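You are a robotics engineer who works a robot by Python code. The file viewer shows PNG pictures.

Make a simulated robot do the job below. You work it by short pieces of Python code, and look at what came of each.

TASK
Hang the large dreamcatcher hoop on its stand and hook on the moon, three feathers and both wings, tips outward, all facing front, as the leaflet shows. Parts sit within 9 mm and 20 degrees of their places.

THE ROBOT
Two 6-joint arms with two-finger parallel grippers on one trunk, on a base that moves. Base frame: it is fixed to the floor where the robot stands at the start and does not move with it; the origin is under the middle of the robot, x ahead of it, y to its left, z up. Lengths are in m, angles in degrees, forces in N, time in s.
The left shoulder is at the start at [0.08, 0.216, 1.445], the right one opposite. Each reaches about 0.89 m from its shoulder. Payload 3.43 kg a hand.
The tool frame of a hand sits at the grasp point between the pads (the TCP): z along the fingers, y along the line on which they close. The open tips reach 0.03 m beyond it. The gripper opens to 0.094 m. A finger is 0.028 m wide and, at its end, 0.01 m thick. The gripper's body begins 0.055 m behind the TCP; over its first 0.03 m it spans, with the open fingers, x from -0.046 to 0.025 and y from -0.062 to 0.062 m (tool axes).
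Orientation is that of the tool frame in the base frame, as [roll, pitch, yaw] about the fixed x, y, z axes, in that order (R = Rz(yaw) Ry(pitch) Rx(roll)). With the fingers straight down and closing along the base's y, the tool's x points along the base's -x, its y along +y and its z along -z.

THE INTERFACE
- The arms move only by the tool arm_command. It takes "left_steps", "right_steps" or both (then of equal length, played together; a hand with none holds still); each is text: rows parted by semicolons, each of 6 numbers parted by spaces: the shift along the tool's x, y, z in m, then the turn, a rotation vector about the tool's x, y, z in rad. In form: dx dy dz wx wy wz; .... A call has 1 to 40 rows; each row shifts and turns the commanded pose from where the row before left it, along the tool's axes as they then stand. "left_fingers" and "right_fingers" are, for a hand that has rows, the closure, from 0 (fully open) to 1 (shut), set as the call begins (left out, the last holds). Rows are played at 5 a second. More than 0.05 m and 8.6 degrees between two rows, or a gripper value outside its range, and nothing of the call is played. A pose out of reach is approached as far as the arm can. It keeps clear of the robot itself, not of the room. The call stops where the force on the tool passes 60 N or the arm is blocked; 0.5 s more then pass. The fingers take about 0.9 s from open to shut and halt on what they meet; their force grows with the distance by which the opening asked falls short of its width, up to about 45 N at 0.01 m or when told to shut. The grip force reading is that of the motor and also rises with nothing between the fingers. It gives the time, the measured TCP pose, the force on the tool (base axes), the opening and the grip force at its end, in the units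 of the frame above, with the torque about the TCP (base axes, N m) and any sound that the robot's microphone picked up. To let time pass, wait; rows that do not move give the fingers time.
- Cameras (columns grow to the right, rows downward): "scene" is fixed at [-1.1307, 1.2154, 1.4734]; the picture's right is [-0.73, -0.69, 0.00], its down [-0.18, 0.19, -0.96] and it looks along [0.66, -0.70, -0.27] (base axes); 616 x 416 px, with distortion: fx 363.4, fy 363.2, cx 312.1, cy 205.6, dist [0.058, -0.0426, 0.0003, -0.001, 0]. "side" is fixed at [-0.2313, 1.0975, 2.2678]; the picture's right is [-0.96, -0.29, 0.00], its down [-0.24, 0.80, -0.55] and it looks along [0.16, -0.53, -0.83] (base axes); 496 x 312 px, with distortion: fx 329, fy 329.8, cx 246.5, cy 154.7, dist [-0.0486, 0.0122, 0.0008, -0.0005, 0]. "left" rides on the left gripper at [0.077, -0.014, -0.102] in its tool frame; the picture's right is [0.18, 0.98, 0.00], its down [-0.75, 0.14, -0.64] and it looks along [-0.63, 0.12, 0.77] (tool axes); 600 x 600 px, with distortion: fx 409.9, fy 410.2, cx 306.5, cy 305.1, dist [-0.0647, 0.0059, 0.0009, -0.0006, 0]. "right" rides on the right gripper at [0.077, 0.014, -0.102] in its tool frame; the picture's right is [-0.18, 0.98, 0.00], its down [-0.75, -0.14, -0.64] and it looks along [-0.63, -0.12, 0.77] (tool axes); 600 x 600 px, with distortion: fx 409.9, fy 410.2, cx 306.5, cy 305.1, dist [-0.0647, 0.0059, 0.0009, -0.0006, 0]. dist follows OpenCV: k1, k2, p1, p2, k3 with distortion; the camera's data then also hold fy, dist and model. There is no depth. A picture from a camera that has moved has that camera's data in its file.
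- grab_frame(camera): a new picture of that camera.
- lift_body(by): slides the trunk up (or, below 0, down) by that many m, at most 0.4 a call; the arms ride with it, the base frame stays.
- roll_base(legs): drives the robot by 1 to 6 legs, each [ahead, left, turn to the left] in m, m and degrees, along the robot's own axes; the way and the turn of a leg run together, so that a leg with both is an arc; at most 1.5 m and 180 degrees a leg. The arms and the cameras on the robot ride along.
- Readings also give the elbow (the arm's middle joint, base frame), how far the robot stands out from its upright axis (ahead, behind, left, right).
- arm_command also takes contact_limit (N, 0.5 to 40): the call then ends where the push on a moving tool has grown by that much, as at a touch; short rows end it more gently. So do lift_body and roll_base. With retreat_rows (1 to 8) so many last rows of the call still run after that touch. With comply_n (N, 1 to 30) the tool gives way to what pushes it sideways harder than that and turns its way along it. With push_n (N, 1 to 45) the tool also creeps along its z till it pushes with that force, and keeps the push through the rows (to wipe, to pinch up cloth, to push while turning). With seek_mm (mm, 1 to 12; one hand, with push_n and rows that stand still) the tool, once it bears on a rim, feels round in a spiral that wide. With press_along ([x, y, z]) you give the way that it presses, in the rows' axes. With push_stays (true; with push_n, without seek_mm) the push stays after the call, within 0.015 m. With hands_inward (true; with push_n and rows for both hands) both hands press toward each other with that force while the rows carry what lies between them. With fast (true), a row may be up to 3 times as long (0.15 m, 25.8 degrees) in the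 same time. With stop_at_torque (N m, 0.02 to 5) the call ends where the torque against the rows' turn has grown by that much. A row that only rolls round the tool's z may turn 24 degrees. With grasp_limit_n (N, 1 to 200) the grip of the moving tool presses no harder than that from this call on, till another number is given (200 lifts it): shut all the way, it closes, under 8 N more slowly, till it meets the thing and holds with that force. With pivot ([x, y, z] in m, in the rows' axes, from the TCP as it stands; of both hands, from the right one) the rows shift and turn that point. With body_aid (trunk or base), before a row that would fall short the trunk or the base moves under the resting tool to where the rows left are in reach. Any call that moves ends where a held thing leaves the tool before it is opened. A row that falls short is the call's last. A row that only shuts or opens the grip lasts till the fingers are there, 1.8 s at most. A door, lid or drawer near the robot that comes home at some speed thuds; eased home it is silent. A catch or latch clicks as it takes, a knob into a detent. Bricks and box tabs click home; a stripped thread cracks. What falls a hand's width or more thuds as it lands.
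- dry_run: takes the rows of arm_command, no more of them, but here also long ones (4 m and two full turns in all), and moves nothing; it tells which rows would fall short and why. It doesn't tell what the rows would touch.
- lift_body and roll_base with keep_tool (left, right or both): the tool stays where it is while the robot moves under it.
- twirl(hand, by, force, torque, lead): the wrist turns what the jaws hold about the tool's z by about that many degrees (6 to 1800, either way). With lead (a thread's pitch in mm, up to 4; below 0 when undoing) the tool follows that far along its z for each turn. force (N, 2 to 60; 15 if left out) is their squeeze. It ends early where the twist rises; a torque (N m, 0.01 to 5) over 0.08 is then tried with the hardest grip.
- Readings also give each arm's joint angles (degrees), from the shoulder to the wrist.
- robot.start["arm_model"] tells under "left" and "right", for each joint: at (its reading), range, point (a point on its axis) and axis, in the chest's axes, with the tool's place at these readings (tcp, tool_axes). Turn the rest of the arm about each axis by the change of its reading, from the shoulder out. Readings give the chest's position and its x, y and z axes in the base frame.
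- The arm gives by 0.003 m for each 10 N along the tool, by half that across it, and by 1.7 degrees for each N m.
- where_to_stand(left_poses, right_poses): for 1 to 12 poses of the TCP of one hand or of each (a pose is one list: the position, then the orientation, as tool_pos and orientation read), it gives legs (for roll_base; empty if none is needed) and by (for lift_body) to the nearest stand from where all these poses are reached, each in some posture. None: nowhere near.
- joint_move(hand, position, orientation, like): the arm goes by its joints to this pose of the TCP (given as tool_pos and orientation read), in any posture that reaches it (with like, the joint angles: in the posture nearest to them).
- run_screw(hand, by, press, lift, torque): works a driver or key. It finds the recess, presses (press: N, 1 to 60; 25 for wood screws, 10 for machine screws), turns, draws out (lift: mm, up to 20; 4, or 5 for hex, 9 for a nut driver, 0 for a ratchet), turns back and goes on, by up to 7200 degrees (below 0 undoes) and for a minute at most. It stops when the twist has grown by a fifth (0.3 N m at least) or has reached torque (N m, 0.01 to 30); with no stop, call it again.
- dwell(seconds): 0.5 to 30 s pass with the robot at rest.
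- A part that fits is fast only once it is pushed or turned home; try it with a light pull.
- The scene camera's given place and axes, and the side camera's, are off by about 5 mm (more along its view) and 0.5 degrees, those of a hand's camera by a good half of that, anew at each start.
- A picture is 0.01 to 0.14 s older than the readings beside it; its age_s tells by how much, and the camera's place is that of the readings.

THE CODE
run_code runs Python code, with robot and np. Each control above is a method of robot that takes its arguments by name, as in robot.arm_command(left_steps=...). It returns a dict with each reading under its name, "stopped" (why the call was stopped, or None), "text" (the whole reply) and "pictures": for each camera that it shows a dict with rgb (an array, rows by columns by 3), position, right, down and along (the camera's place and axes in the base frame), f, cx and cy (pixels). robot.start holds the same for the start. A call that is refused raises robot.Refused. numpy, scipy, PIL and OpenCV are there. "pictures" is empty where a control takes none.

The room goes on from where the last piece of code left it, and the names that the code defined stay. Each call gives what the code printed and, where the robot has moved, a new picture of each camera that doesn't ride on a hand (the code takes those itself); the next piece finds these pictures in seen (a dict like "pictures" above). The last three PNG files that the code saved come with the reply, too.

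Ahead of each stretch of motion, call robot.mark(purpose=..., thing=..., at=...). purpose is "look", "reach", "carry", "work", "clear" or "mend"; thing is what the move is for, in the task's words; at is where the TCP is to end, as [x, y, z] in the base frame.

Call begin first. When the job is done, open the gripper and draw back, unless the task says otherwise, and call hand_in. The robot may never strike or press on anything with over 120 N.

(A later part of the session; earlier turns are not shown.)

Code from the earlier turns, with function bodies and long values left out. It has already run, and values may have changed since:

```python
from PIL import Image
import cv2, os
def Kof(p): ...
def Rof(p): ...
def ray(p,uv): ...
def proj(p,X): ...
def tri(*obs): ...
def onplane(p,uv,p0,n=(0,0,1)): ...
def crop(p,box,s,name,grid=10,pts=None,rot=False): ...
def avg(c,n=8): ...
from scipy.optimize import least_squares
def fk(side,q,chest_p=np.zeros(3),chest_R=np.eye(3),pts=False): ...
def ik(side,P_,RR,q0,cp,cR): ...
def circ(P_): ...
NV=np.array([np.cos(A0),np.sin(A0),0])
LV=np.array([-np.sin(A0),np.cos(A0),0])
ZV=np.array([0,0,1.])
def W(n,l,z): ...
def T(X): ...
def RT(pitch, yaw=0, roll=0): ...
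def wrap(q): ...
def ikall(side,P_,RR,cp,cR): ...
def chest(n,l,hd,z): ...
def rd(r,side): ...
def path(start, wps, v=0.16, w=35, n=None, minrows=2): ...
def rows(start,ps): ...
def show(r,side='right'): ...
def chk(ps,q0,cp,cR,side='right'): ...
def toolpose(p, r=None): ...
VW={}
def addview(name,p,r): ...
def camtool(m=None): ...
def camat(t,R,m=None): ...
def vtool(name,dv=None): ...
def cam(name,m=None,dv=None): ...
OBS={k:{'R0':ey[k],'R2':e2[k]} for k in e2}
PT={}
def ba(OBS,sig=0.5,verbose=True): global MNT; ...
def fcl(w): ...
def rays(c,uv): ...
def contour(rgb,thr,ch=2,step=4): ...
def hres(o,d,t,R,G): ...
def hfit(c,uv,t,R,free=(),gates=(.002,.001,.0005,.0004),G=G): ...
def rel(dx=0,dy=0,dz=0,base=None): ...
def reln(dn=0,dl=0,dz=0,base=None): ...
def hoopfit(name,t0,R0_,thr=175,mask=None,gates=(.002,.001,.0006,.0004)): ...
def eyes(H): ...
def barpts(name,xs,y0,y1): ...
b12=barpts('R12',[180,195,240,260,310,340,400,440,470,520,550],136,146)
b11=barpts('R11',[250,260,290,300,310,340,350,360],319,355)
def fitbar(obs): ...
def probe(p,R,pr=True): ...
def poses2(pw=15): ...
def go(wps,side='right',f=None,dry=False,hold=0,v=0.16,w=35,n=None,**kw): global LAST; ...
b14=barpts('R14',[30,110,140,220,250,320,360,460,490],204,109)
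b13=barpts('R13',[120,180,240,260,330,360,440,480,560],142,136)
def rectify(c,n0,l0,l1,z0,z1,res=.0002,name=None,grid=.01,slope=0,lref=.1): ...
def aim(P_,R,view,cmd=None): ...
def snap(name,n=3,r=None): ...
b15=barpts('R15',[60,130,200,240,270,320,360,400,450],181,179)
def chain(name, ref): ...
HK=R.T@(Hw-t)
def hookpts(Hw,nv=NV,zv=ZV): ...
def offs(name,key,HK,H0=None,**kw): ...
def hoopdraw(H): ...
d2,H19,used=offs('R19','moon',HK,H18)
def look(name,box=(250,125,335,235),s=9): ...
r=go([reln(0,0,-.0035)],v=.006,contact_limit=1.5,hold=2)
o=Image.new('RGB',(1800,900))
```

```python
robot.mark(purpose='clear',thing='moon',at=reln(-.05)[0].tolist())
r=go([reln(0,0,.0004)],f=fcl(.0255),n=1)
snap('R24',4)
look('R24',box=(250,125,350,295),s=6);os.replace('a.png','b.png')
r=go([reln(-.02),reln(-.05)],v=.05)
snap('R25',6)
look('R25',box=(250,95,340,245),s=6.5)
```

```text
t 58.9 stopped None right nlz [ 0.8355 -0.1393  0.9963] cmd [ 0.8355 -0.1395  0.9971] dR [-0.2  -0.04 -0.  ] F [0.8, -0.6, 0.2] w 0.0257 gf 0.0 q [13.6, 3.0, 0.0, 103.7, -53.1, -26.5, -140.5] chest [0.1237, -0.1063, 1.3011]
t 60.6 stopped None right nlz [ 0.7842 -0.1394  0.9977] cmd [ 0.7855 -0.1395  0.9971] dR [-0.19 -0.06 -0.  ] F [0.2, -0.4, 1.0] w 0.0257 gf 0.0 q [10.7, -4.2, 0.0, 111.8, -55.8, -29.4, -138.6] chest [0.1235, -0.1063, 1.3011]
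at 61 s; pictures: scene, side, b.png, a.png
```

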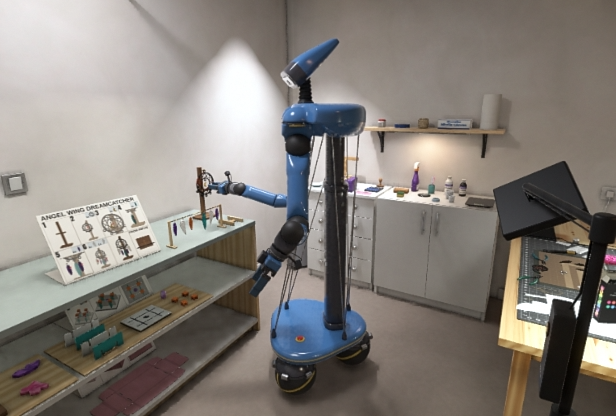

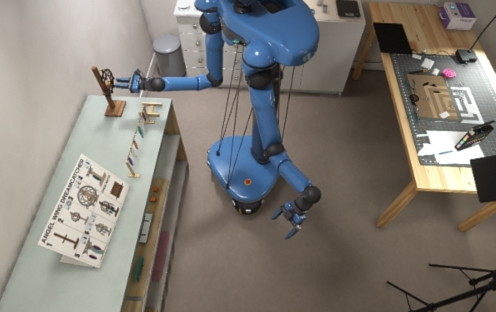

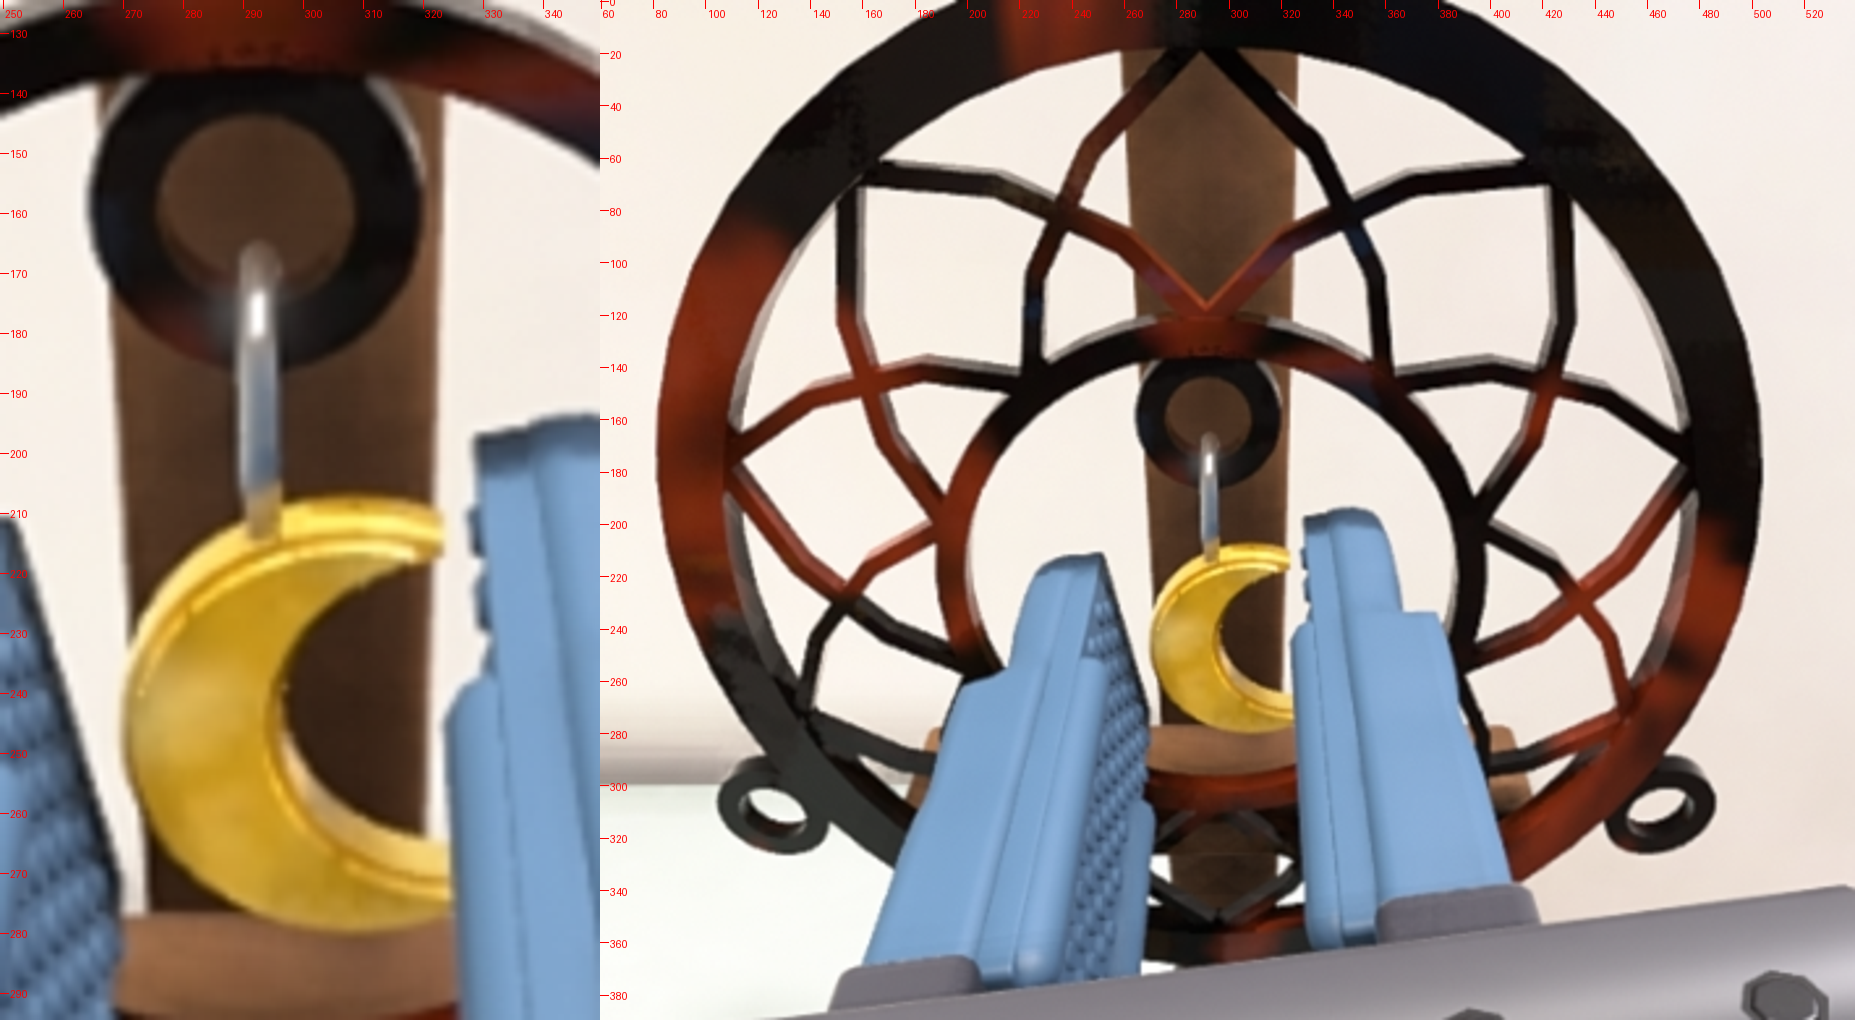

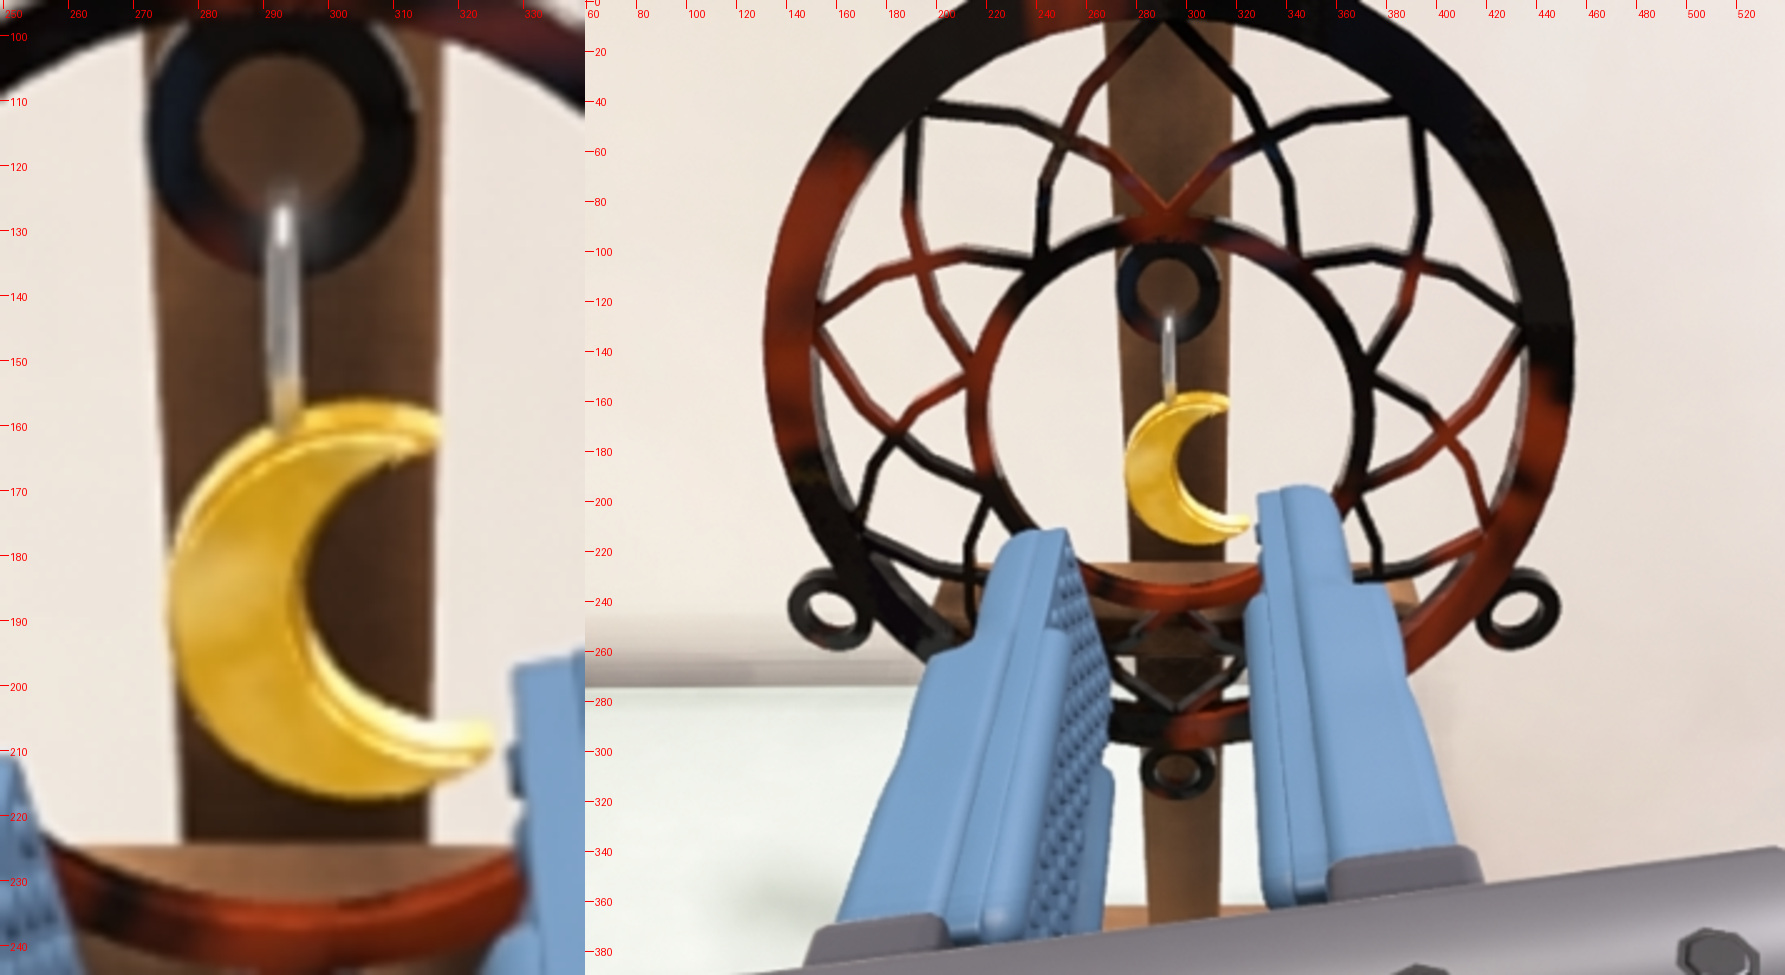

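```python
d24,H24,_=offs('R24','moon',HK,H19);t25,R25_,_=hoopfit('R25',*H24);HW=(t25,R25_)
robot.mark(purpose='reach',thing='teal feather',at=W(.639,.0805,.867).tolist())
r=go([(W(.725,-.05,.995),RT(0,0,-5))],f=fcl(.038))
snap('R26',5)
r=go([(W(.63,.04,.99),RT(0)),(W(.592,.075,.92),RT(0)),(W(.603,.0805,.867),RT(0))])
snap('R27',6)
crop(cam('R26'),(280,0,600,300),4,'a.png',grid=20)
crop(cam('R27'),(0,0,600,400),2.5,'b.png',grid=20)
```

```text
R24 hoop [ 0.8592 -0.1382  1.0044] rot [-0.42  0.28  0.07] sd 0.15 [  0   0   1  29  41  78   0   0   0   0   0   2  28  71 592 550 264]
eyelet [ 0.8591 -0.1383  1.0287] minus hook ref (mm n,l,z) [ 1.42 -1.    5.97]
R25 hoop [ 0.8592 -0.1378  1.0046] rot [-0.31  0.33  0.05] sd 0.145 [  0   0   4  12  44  68   3   5   0  13   0   4  44  58 499 447 253]
t 62.1 stopped None right nlz [ 0.7233 -0.049   0.9959] cmd [ 0.725 -0.05   0.995] dR [-0.1  0.1 -0.1] F [0.3, 0.2, 0.8] w 0.0376 gf 0.0 q [-8.6, -4.6, 0.0, 111.8, -72.6, -45.6, -119.3] chest [0.1236, -0.1062, 1.3011]
t 64.8 stopped None right nlz [0.6025 0.0819 0.8679] cmd [0.603  0.0805 0.867 ] dR [-0.4   0.23  0.19] F [-0.7, -0.4, 0.6] w 0.0376 gf 0.0 q [-37.6, 3.3, 0.0, 80.0, -92.3, -72.2, -82.8] chest [0.1235, -0.1063, 1.3011]
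at 65 s; pictures: scene, side, a.png, b.png
```

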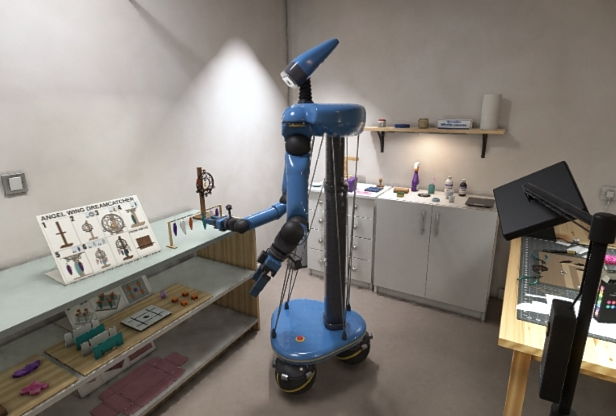

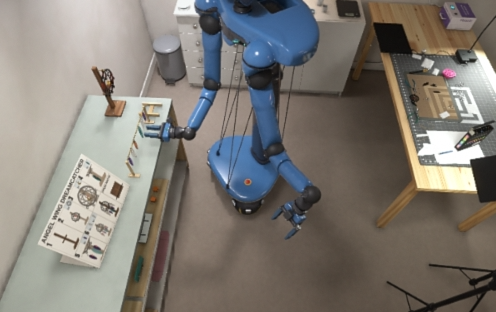

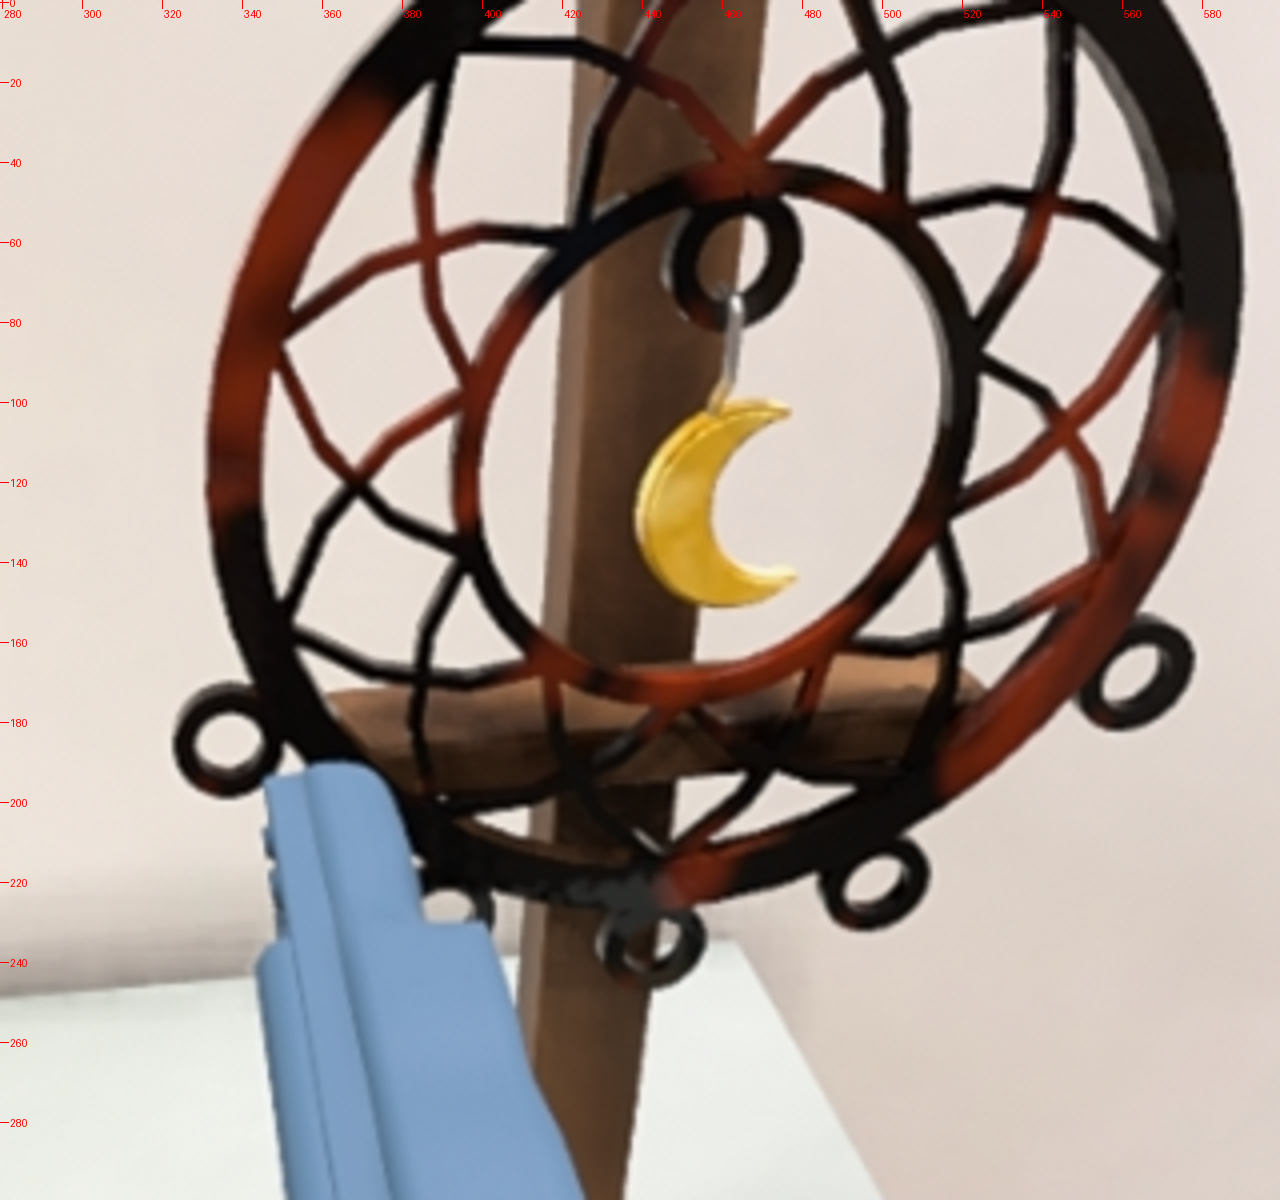

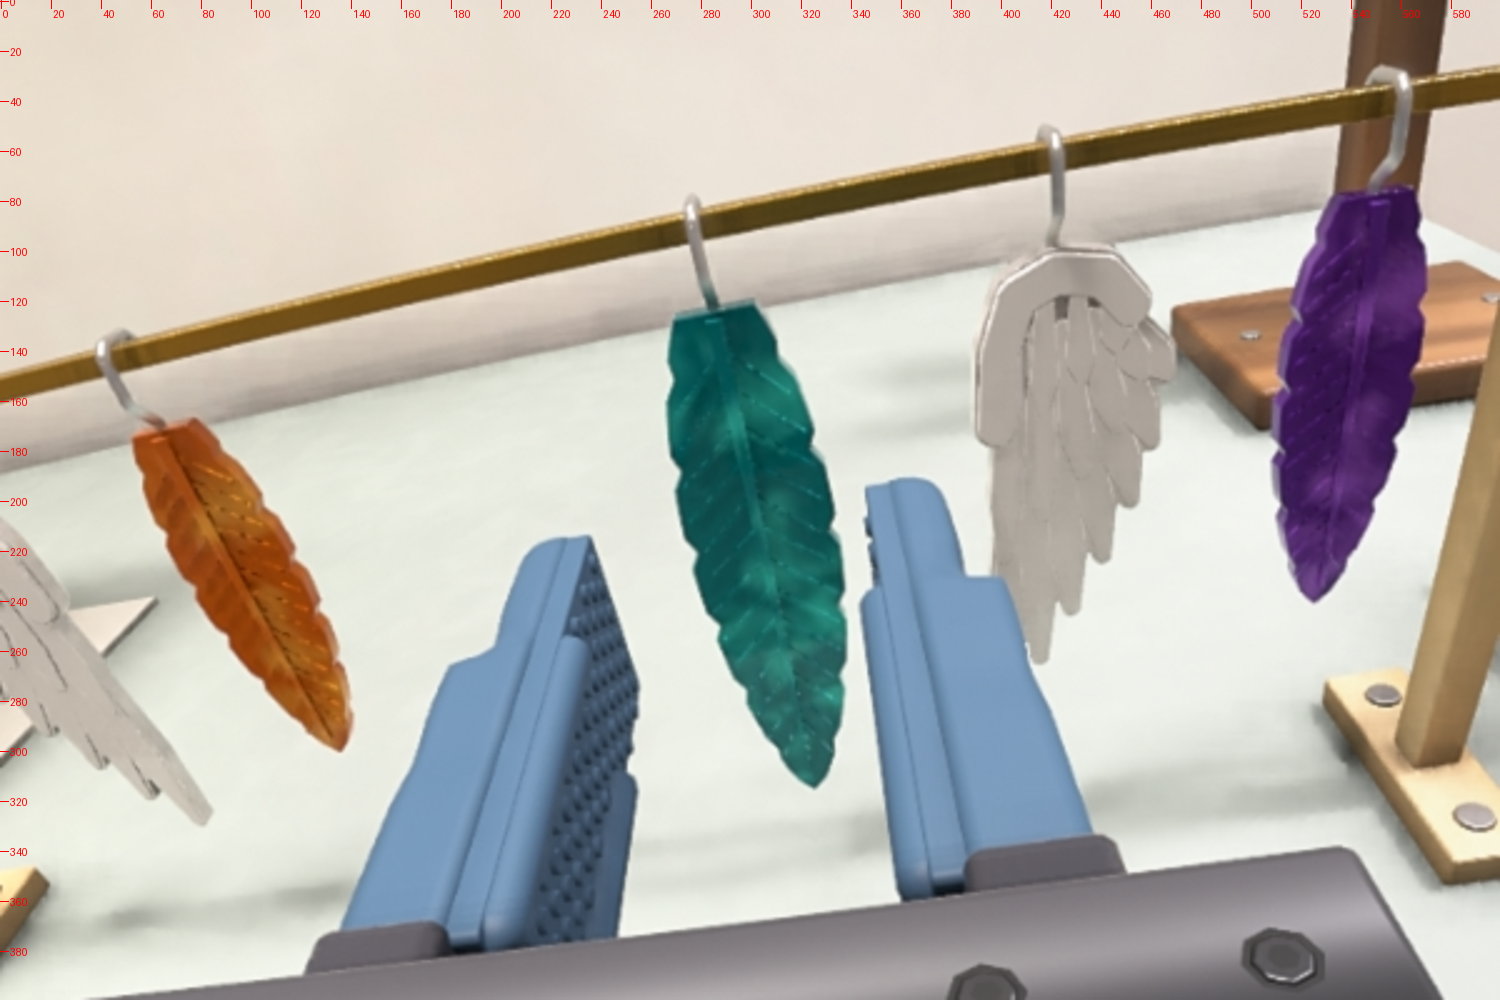

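```python
t26,R26_,_=hoopfit('R26',*HW)
def inhoop(name,H):
    c=cam(name);c=dict(c);c['position']=H[1].T@(c['position']-H[0])
    for k in ('right','down','along'): c[k]=H[1].T@c[k]
    return c
ch={'R24':inhoop('R24',H24),'R25':inhoop('R25',HW),'R26':inhoop('R26',(t26,R26_))}
for k,o in {'horn1':{'R24':(323,213),'R25':(317,160),'R26':(476.5,101.5)},'horn2':{'R25':(325,208.5),'R26':(478,143.5)},'base':{'R24':(293.3,212),'R25':(293.5,159.5),'R26':(458.5,102)}}.items():
    X,e=tri(*[(ch[v],u) for v,u in o.items()]);print(k,(X*1e3).round(1),e)
o=Image.new('RGB',(1900,900))
c=cam('R27')
o.paste(crop(c,(25,125,80,185),11,None,grid=5),(0,0));o.paste(crop(c,(400,40,440,110),11,None,grid=5),(620,0));o.paste(crop(c,(530,15,580,85),11,None,grid=5),(1080,0))
o.save('a.png')
c=cam('R14');o=Image.new('RGB',(1900,900))
o.paste(crop(c,(45,175,100,230),11,None,grid=5),(0,0));o.paste(crop(c,(160,152,200,205),11,None,grid=5),(620,0));o.paste(crop(c,(525,85,565,145),11,None,grid=5),(1080,0))
o.save('b.png')
```

```text
R26 hoop [ 0.8596 -0.1378  1.0048] rot [-0.29  0.12 -0.01] sd 0.172 [  0   0  16  34  38  55  34  46   0  18  19   6  40  66 327 252 226]
horn1 [ 5.3 10.1  0.7] [0.0001, 0.0002, 0.0001]
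horn2 [-18.1  14.4   0.8] [0.0002, 0.0002]
base [ 5.9 -0.   0.1] [0.0, 0.0001, 0.0001]
at 65 s; pictures: a.png, b.png
```

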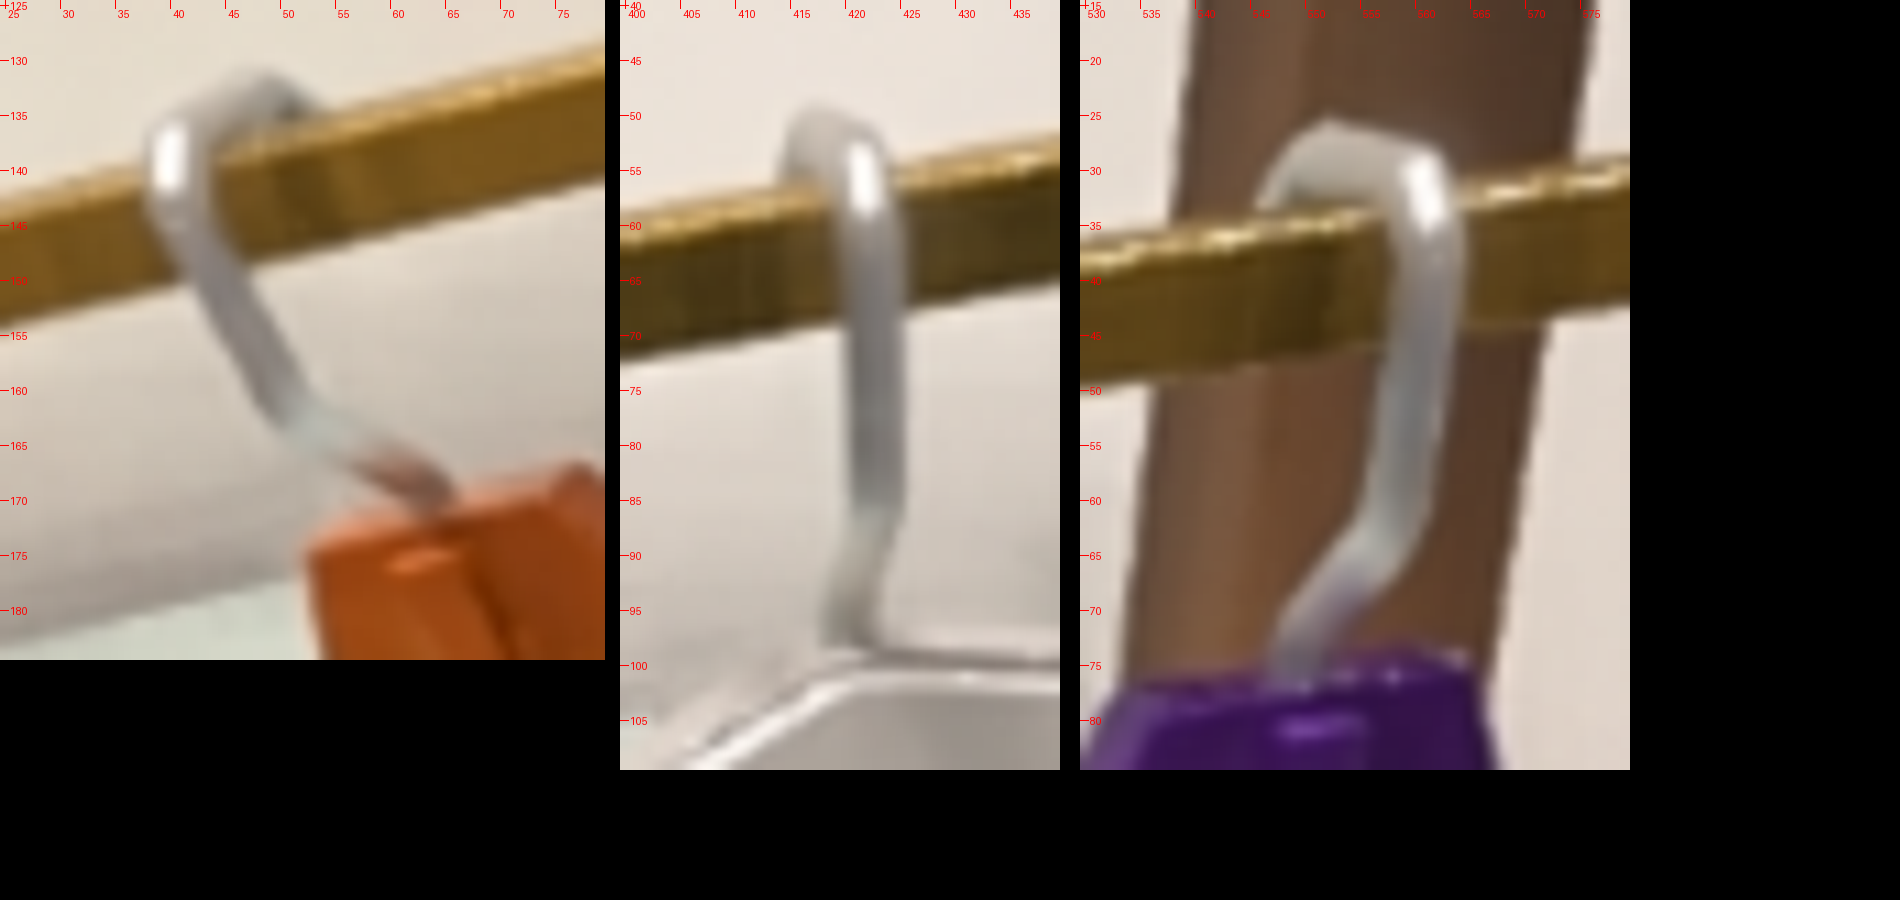

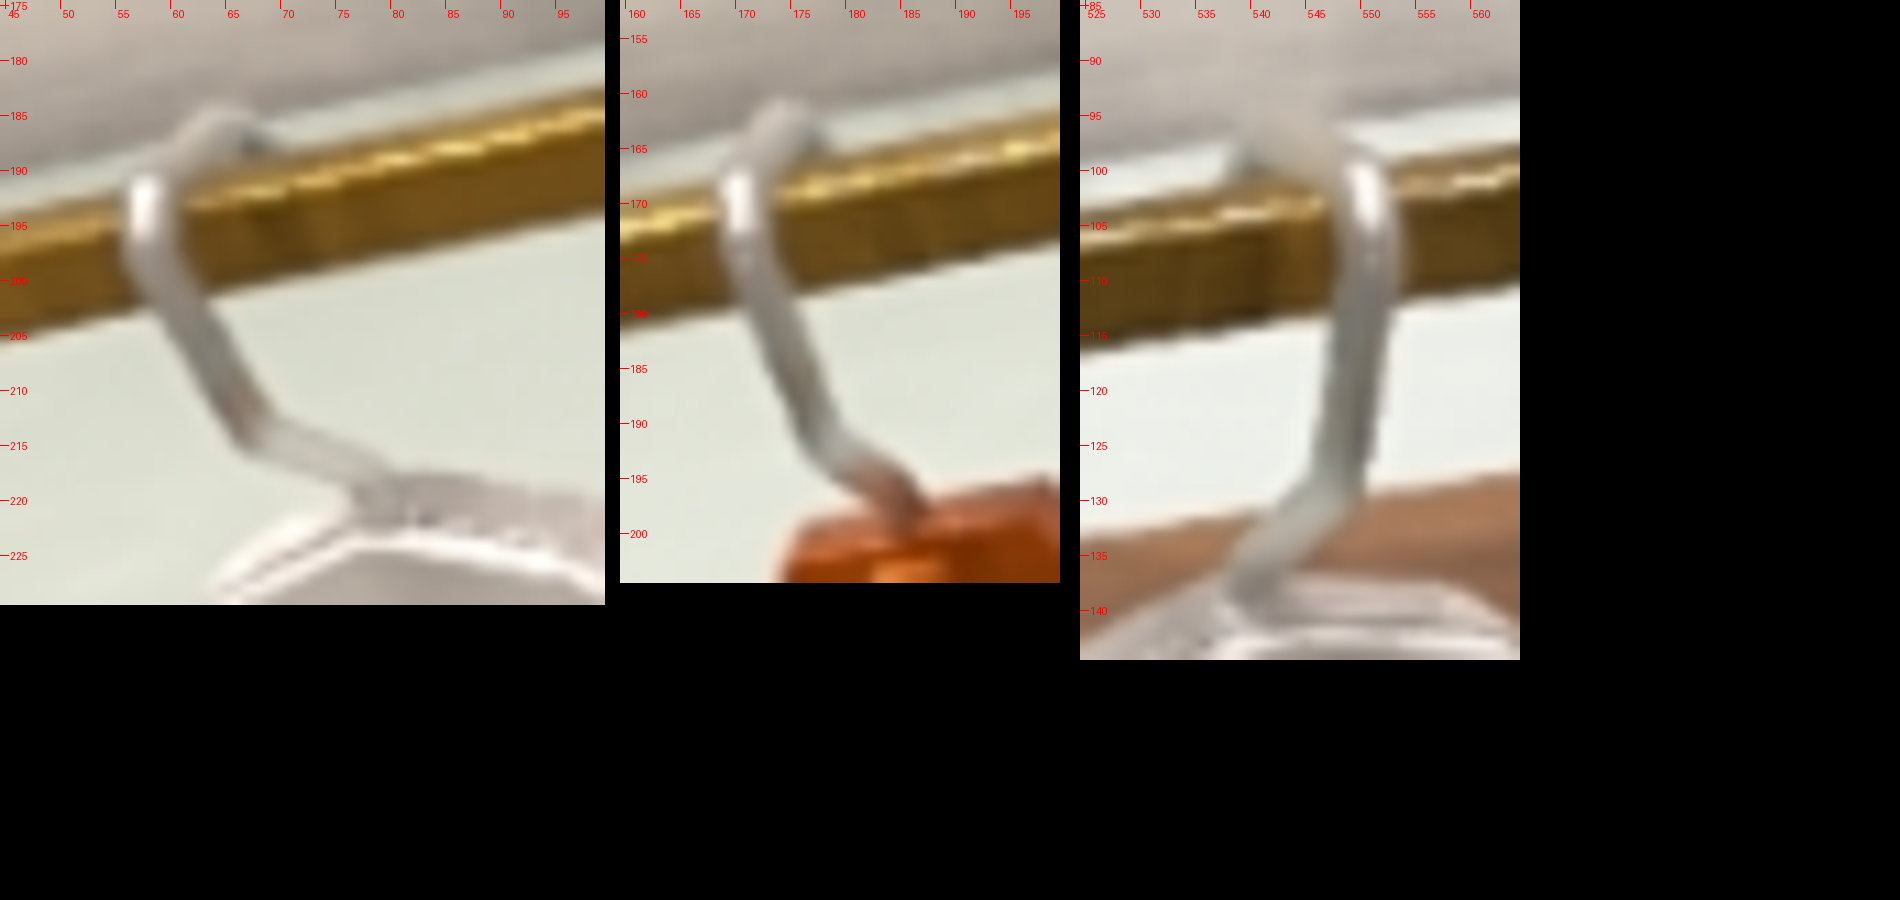

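```python
def patch(c,X,h,res=.0002):
    g=np.arange(-h,h+res/2,res);LL,ZZ=np.meshgrid(-g,-g)
    P_=X+LL[...,None]*LV+ZZ[...,None]*ZV;uv=proj(c,P_.reshape(-1,3)).reshape(*LL.shape,2).astype(np.float32)
    if uv.min()<0 or uv.max()>599: return None
    im=cv2.remap(np.ascontiguousarray(c['rgb']).astype(np.float32),uv[...,0],uv[...,1],cv2.INTER_CUBIC)
    return cv2.GaussianBlur(im,(0,0),1.5)
def match(ref,v,X,h=.005,s=.003,res=.0002):
    a=patch(cam(ref),X,h);b=patch(cam(v),X,h+s)
    if a is None or b is None: return None,0
    m=cv2.matchTemplate(b,a,cv2.TM_CCOEFF_NORMED);j,i=np.unravel_index(m.argmax(),m.shape)
    if min(i,j)==0 or max(i,j)==m.shape[0]-1: return None,0
    di=.5*(m[j,i-1]-m[j,i+1])/(m[j,i-1]-2*m[j,i]+m[j,i+1]);dj=.5*(m[j-1,i]-m[j+1,i])/(m[j-1,i]-2*m[j,i]+m[j+1,i])
    c0=(m.shape[0]-1)/2;X2=X-LV*(i+di-c0)*res-ZV*(j+dj-c0)*res
    return tuple(proj(cam(v),X2)[0]),m.max()
FE={'wR notch':(.659,.0303,.892,.005),'teal vein':(.660,.081,.8995,.0045),'pR vein':(.659,-.0158,.8995,.0045),'or vein':(.661,.1737,.8995,.0045),
'teal tip':(.6615,.081,.806,.005),'pR tip':(.6605,-.016,.834,.005),'or tip':(.662,.174,.834,.005),'wL notch':(.661,.226,.892,.005),'wR t2':(.661,.0185,.859,.005)}
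RV=['R12','R13','R14','R15','R27']
for k,(n,l,z,h) in FE.items():
    X=W(n,l,z);ref='R14' if k=='wL notch' else 'R27';o={ref:tuple(proj(cam(ref),X)[0])};sc={}
    for v in RV:
        if v==ref: continue
        u,s_=match(ref,v,X,h);sc[v]=round(float(s_),2)
        if s_>.8: o[v]=u
    print(k,sc);OBS[k]=o
for k in ('or base','wL base','teal base','wR base'): OBS.pop(k)
ba(OBS,sig=.4,verbose=False)
for k in list(FE)+['moon base','horn1','horn2','pL tip','wR tip']:
    if k in PT: print(k,T(PT[k]),{v:np.round(proj(cam(v),PT[k])[0]-u,1).tolist() for v,u in OBS[k].items()})
for v in RV: print(v,T(vtool(v)[0]),T(VW[v]['dv'][:3])*1e3,np.degrees(VW[v]['dv'][3:]))
b27=barpts('R27',[20,80,120,160,200,240,310,350,390,450,490,520],150,44);print(b27.round(1).T)
BAR=fitbar([('R12',b12),('R11',b11[:5]),('R14',b14),('R13',b13),('R15',b15),('R27',b27)])
```

```text
wR notch {'R12': 0.47, 'R13': 0.95, 'R14': 0.98, 'R15': 0.0}
teal vein {'R12': 0.92, 'R13': 0.94, 'R14': 0.97, 'R15': 0.95}
pR vein {'R12': 0.68, 'R13': 0.66, 'R14': 0.0, 'R15': 0.0}
or vein {'R12': 0.96, 'R13': 0.96, 'R14': 0.96, 'R15': 0.93}
teal tip {'R12': 0.99, 'R13': 0.99, 'R14': 0.0, 'R15': 0.0}
pR tip {'R12': 0.98, 'R13': 0.99, 'R14': 0.0, 'R15': 0.0}
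or tip {'R12': 0.0, 'R13': 0.0, 'R14': 0.29, 'R15': 0.0}
wL notch {'R12': 0.83, 'R13': 0.89, 'R15': 0.0, 'R27': 0.0}
wR t2 {'R12': 0.0, 'R13': 0.98, 'R14': 1.0, 'R15': 0.99}
mount mm [-0.3368  3.4695 -0.0165] deg [-0.0039 -0.2711 -0.0285] sd [0.5394 0.4219 0.9652] pad [-0.1298  0.4108 -0.5986] cost 39.40350405623229
wR notch [0.6582 0.0305 0.8929] {'R27': [-0.2, 0.2], 'R13': [0.0, -0.3], 'R14': [0.2, -0.0]}
teal vein [0.6598 0.0812 0.9007] {'R27': [-0.1, -1.0], 'R12': [-0.2, -0.3], 'R13': [0.4, -0.3], 'R14': [0.2, 0.3], 'R15': [-0.3, 1.3]}
or vein [0.6613 0.1747 0.9003] {'R27': [-0.0, -0.0], 'R12': [0.3, -0.5], 'R13': [-0.2, -0.6], 'R14': [0.2, 0.1], 'R15': [-0.1, 0.6]}
teal tip [0.6602 0.0811 0.8071] {'R27': [0.1, 0.2], 'R12': [0.0, -0.2], 'R13': [-0.0, -0.1]}
pR tip [ 0.6598 -0.0161  0.8348] {'R27': [0.0, -0.0], 'R12': [0.1, -0.0], 'R13': [-0.1, 0.1]}
wL notch [0.6597 0.2253 0.8924] {'R14': [-0.0, -0.0], 'R12': [0.1, 0.2], 'R13': [-0.1, -0.2]}
wR t2 [0.6601 0.0185 0.8598] {'R27': [0.1, 0.2], 'R13': [0.0, -0.1], 'R14': [-0.4, -0.1], 'R15': [0.3, -0.0]}
moon base [0.6616 0.1281 0.9016] {'R12': [-0.0, -0.2], 'R14': [-0.2, 0.7], 'R15': [0.2, -0.4]}
horn1 [0.6633 0.118  0.9006] {'R12': [0.2, 0.5], 'R13': [-0.3, 0.7], 'R14': [-0.1, -0.4], 'R11': [0.2, 0.2], 'R15': [-0.0, -0.5]}
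horn2 [0.6633 0.1138 0.8779] {'R12': [-0.0, 0.7], 'R13': [-0.0, 0.9], 'R14': [0.1, -0.7], 'R11': [-0.2, -0.0], 'R15': [-0.1, -0.3]}
pL tip [0.6637 0.2769 0.8308] {'R12': [-0.2, -0.1], 'R13': [0.1, 0.4], 'R14': [-0.0, -0.2]}
wR tip [0.6602 0.0403 0.819 ] {'R12': [0.0, -0.1], 'R14': [0.0, 0.1]}
R12 [0.5816 0.0224 0.8967] [ 0.7455 -0.3667  0.0414] [ 0.0054 -0.0034 -0.0103]
R13 [0.5822 0.0376 0.895 ] [ 0.0334 -0.05    0.2397] [-0.0158 -0.0168 -0.0001]
R14 [0.604  0.1271 0.8907] [ 0.2229  0.0731 -0.7298] [0.0254 0.0114 0.0034]
R15 [0.6381 0.1265 0.8879] [-0.3879  0.1577 -0.0705] [-0.0204 -0.0097 -0.007 ]
R27 [0.6028 0.0819 0.8684] [-0.2405  0.2198  0.8092] [ 0.0208  0.01   -0.0059]
[[ 20.   80.  120.  160.  200.  240.  310.  350.  390.  450.  490.  520. ]
 [150.2 135.4 125.8 115.9 106.8  98.   83.4  75.5  67.9  57.1  50.   45.1]
 [ 12.6  13.1  13.3  13.   13.3  13.2  13.5  13.6  13.8  14.1  14.5  14.1]]
[0.6609 0.9134 0.0063 0.0001] [ 0.1 -0.1  0.1 -0.   0.1  0.1  0.1  0.1  0.   0.1 -0.   0.  -0.   0.2 -0.  -0.1 -0.4 -0.2 -0.3 -0.3 -0.4 -0.5 -0.6 -0.3  0.   0.5 -0.7 -0.2 -0.1
 -0.1 -0.1 -0.1 -0.1 -0.1  0.2  0.2  0.1  0.2  0.2  0.2  0.1  0.3  0.1  0.1  0.2  0.2  0.   0.   0.   0.   0.   0.   0.1  0.   0.   0. ]
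at 65 s; pictures: none, as the robot has not moved
```

```python
hk2={('R27','or'):[(64,171),(63,168.3),(51,163),(40,144),(40.5,137),(48.3,133.3),(52,136)],
('R27','pR'):[(549,77),(549.5,72.5),(557.8,64),(561.5,38),(560.5,31),(552,28.3),(547.5,33)],
('R14','wL'):[(79,220.5),(77.5,217),(67.5,214),(58,197.5),(58,190.5),(65,186.5)],
('R14','wR'):[(540,139.5),(540.5,136),(547.8,129.3),(551.3,108),(550.3,100.5),(543,96.5)],
('R12','or'):[(166,155.5),(165,153.5),(157,149.5),(152.3,137),(153,133),(160.7,129.5),(164,132)],
('R12','teal'):[(287,160),(286,157.5),(278.3,153.5),(275,139),(275.6,132.8),(283.3,128.5),(286,132)]}
pn=W(BAR[0],.1,BAR[1]);nb=W(1,-BAR[2],0)
for (v,k),u in hk2.items():
    c=cam(v);b=T(onplane(c,u[0],pn,nb));print(v,k,b,[((T(onplane(c,x,W(*b),LV))-[b[0],0,BAR[1]])[[0,2]]*1e3).round(1).tolist() for x in u])
for v in ('R19','R20','R21','R23','R24'):
    chain('R16','R15');t,R=vtool('R16');Hw=onplane(cam('R16'),(289.4,179.0),pn,nb);HK=R.T@(Hw-t)
    offs(v,'moon',HK,H19)
print(HK)
rectify(cam('R27'),BAR[0]-.0005,.11,-.04,.795,.925,.00014,'c.png',slope=BAR[2])
```

```text
R27 or [0.6613 0.1732 0.9015] [[0.0, -11.9], [0.3, -10.9], [-5.0, -6.5], [-5.2, 1.3], [-2.7, 3.2], [3.1, 2.8], [4.4, 1.2]]
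R27 pR [ 0.6601 -0.0167  0.9013] [[0.0, -12.1], [0.1, -10.6], [-4.9, -7.0], [-4.9, 1.0], [-3.6, 3.0], [2.4, 3.2], [5.2, 1.4]]
R14 wL [0.6616 0.2243 0.901 ] [[0.0, -12.4], [0.3, -10.8], [-4.6, -6.6], [-4.4, 1.1], [-2.0, 3.2], [3.6, 2.4]]
R14 wR [0.6604 0.0298 0.9012] [[0.0, -12.1], [0.0, -10.8], [-4.7, -6.7], [-4.8, 1.0], [-3.2, 3.2], [2.6, 3.1]]
R12 or [0.6613 0.1735 0.9009] [[0.0, -12.5], [-0.1, -11.1], [-4.5, -6.8], [-4.3, 0.8], [-2.7, 2.6], [3.4, 2.4], [5.0, 0.3]]
R12 teal [0.6607 0.0795 0.9018] [[-0.0, -11.6], [-0.3, -10.2], [-5.4, -6.1], [-5.3, 0.9], [-3.9, 3.3], [2.4, 3.0], [3.9, 0.8]]
R19 hoop [ 0.8585 -0.1368  1.0046] rot [-0.37  0.39  0.16] sd 0.153 [  0   0   0  30  38  75   0   0   0   0   0   2  26  69 681 504 250]
eyelet [ 0.8583 -0.1369  1.0289] minus hook ref (mm n,l,z) [ 0.42 -0.56  1.84]
R20 hoop [ 0.8582 -0.1371  1.0049] rot [-0.43  0.3   0.44] sd 0.15 [  0   0   5  35  46  77   0   0   0   0   4   2  31  68 616 526 268]
eyelet [ 0.8581 -0.1373  1.0292] minus hook ref (mm n,l,z) [ 0.3 -0.3  4.9]
R21 hoop [ 0.8582 -0.1367  1.0057] rot [-0.35  0.25  0.51] sd 0.15 [  0   0   0  35  42  77   0   0   0   0   0   2  27  69 668 514 253]
eyelet [ 0.8581 -0.1369  1.03  ] minus hook ref (mm n,l,z) [-0.61 -0.13  2.77]
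R23 hoop [ 0.8584 -0.1375  1.0046] rot [-0.4   0.16  0.57] sd 0.15 [  0   0   3  35  46  75   0   0   0   0   2   2  29  70 603 529 267]
eyelet [ 0.8583 -0.1377  1.0289] minus hook ref (mm n,l,z) [ 0.51 -0.36  5.81]
R24 hoop [ 0.8584 -0.1382  1.0047] rot [-0.47  0.22  0.06] sd 0.149 [  0   0   1  29  40  78   0   0   0   0   0   2  28  71 590 551 264]
eyelet [ 0.8583 -0.1382  1.029 ] minus hook ref (mm n,l,z) [ 0.48 -1.03  6.38]
[0.0253 0.0025 0.0231]
at 65 s; pictures: c.png
```

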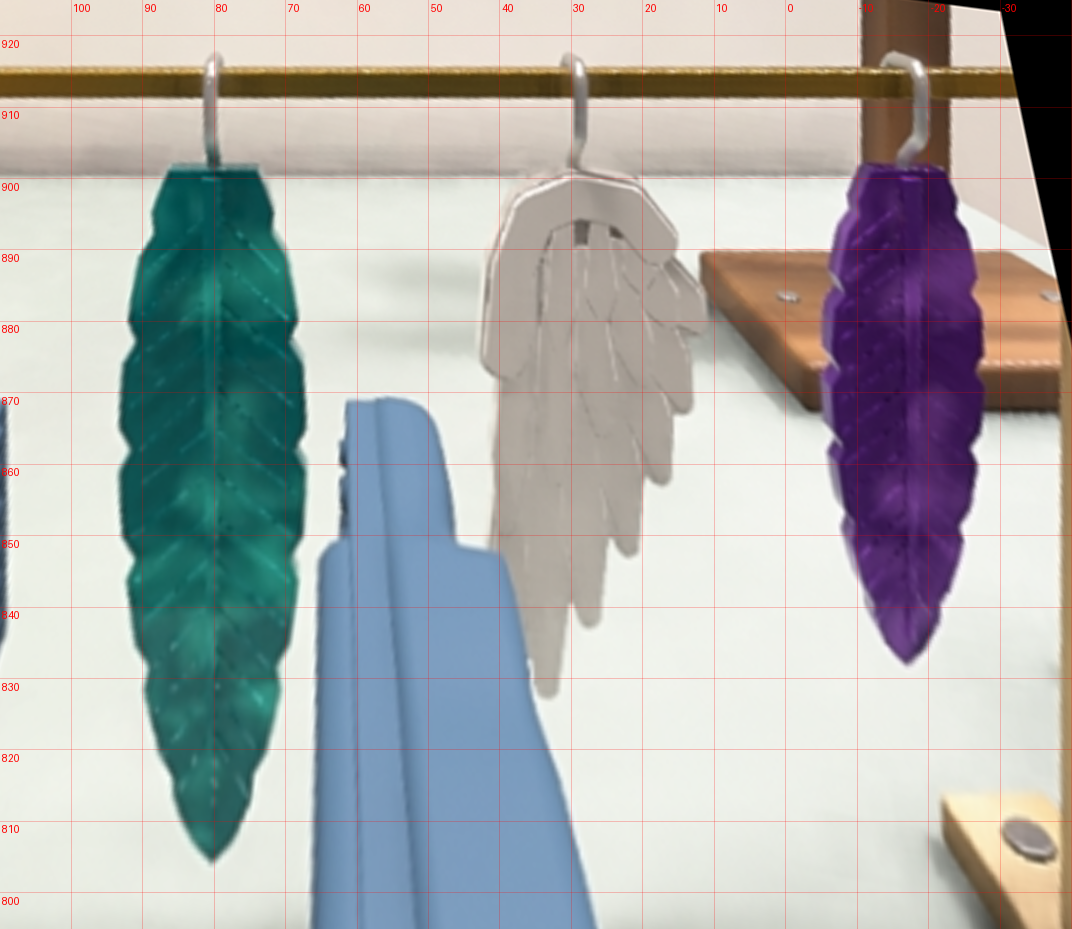

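```python
def refine(v,keys,thr=.8):
    # pose of one view from the known rack features and the bar
    ob={}
    for k in keys:
        ref='R14' if k=='wL notch' else 'R27';h=FE[k][3]
        X=onplane(cam(ref),OBS[k][ref],PT[k],NV);u,s_=match(ref,v,X,h)
        if s_>thr: ob[k]=u
    c=cam(v);ls=np.arange(-.03,.29,.004);bp=proj(c,[W(BAR[0]+BAR[2]*(l-.1),l,BAR[1]) for l in ls])
    im=c['rgb'].astype(float);B=[]
    for l,(x,y) in zip(ls,bp):
        if not(15<x<585 and 20<y<330) or abs(l-T(vtool(v)[0])[1])>.09 or min(abs(l-h_) for h_ in (-.016,.03,.08,.128,.173,.224,.276))<.01: continue
        x=int(round(x));ys=np.arange(int(y)-14,int(y)+15);b=im[ys,x-1:x+2,2].mean(1);rr=im[ys,x-1:x+2,0].mean(1)
        if min(b[:3].min(),b[-3:].min())<140 or (rr[:3]-b[:3]).min()<-25 or (rr[-3:]-b[-3:]).min()<-25: continue
        bg=np.linspace(b[:3].mean(),b[-3:].mean(),len(b));w=np.clip((bg-b)/(bg-100),0,1);w[w<.15]=0
        if 9<w.sum()<19: B.append((x,(w*ys).sum()/w.sum()))
    B=np.array(B);p=W(BAR[0],.1,BAR[1]);d=W(BAR[2],1,0);d/=np.linalg.norm(d)
    def f(dv):
        c=cam(v,None,dv);o=[dv/np.r_[[.0005]*3,[np.radians(.07)]*3]]
        for k,u in ob.items(): o.append((proj(c,PT[k])[0]-u)/.5)
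        if len(B):
            nn=np.cross(rays(c,B),d);nn/=np.linalg.norm(nn,axis=1)[:,None];o.append(nn@(p-c['position'])/.0003)
        return np.concatenate(o)
    s=least_squares(f,np.zeros(6),x_scale=1e-3,loss='soft_l1');VW[v]['dv']=s.x
    print(v,'refined',T(vtool(v)[0]),'dv',(T(s.x[:3])*1e3).round(2),{k:np.round(proj(cam(v),PT[k])[0]-u,1).tolist() for k,u in ob.items()},len(B),'bar pts')
gt=aim(W(.6608-.022,.0803,.865),RT(0),'R27')
robot.mark(purpose='reach',thing='teal feather',at=gt[0].tolist())
r=go([reln(-.018,base=gt),gt],v=.04)
snap('R28',5);refine('R28',['wR notch','teal vein','or vein','wR t2','teal tip','pR vein'] if 'pR vein' in PT else ['wR notch','teal vein','or vein','wR t2','teal tip'])
t,R=vtool('R28');print('teal axis in tool',R.T@(W(.6608,.0803,.865)-t))
crop(cam('R28'),(0,0,600,400),2.5,'a.png',grid=20)
```

```text
t 66.4 stopped None right nlz [0.6375 0.08   0.8641] cmd [0.639  0.0789 0.8636] dR [-0.13  0.28  0.27] F [-0.1, -0.4, 0.5] w 0.0376 gf 0.0 q [-32.2, 5.0, 0.0, 77.4, -93.4, -66.3, -81.5] chest [0.1236, -0.1063, 1.3011]
R28 refined [0.6387 0.0802 0.865 ] dv [0.13 0.58 0.41] {'wR notch': [-0.2, 0.2], 'teal vein': [0.1, -0.6], 'wR t2': [-0.2, -0.0], 'teal tip': [0.2, 0.6]} 25 bar pts
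teal axis in tool [-0.0001 -0.      0.0221]
at 66 s; pictures: scene, side, a.png
```

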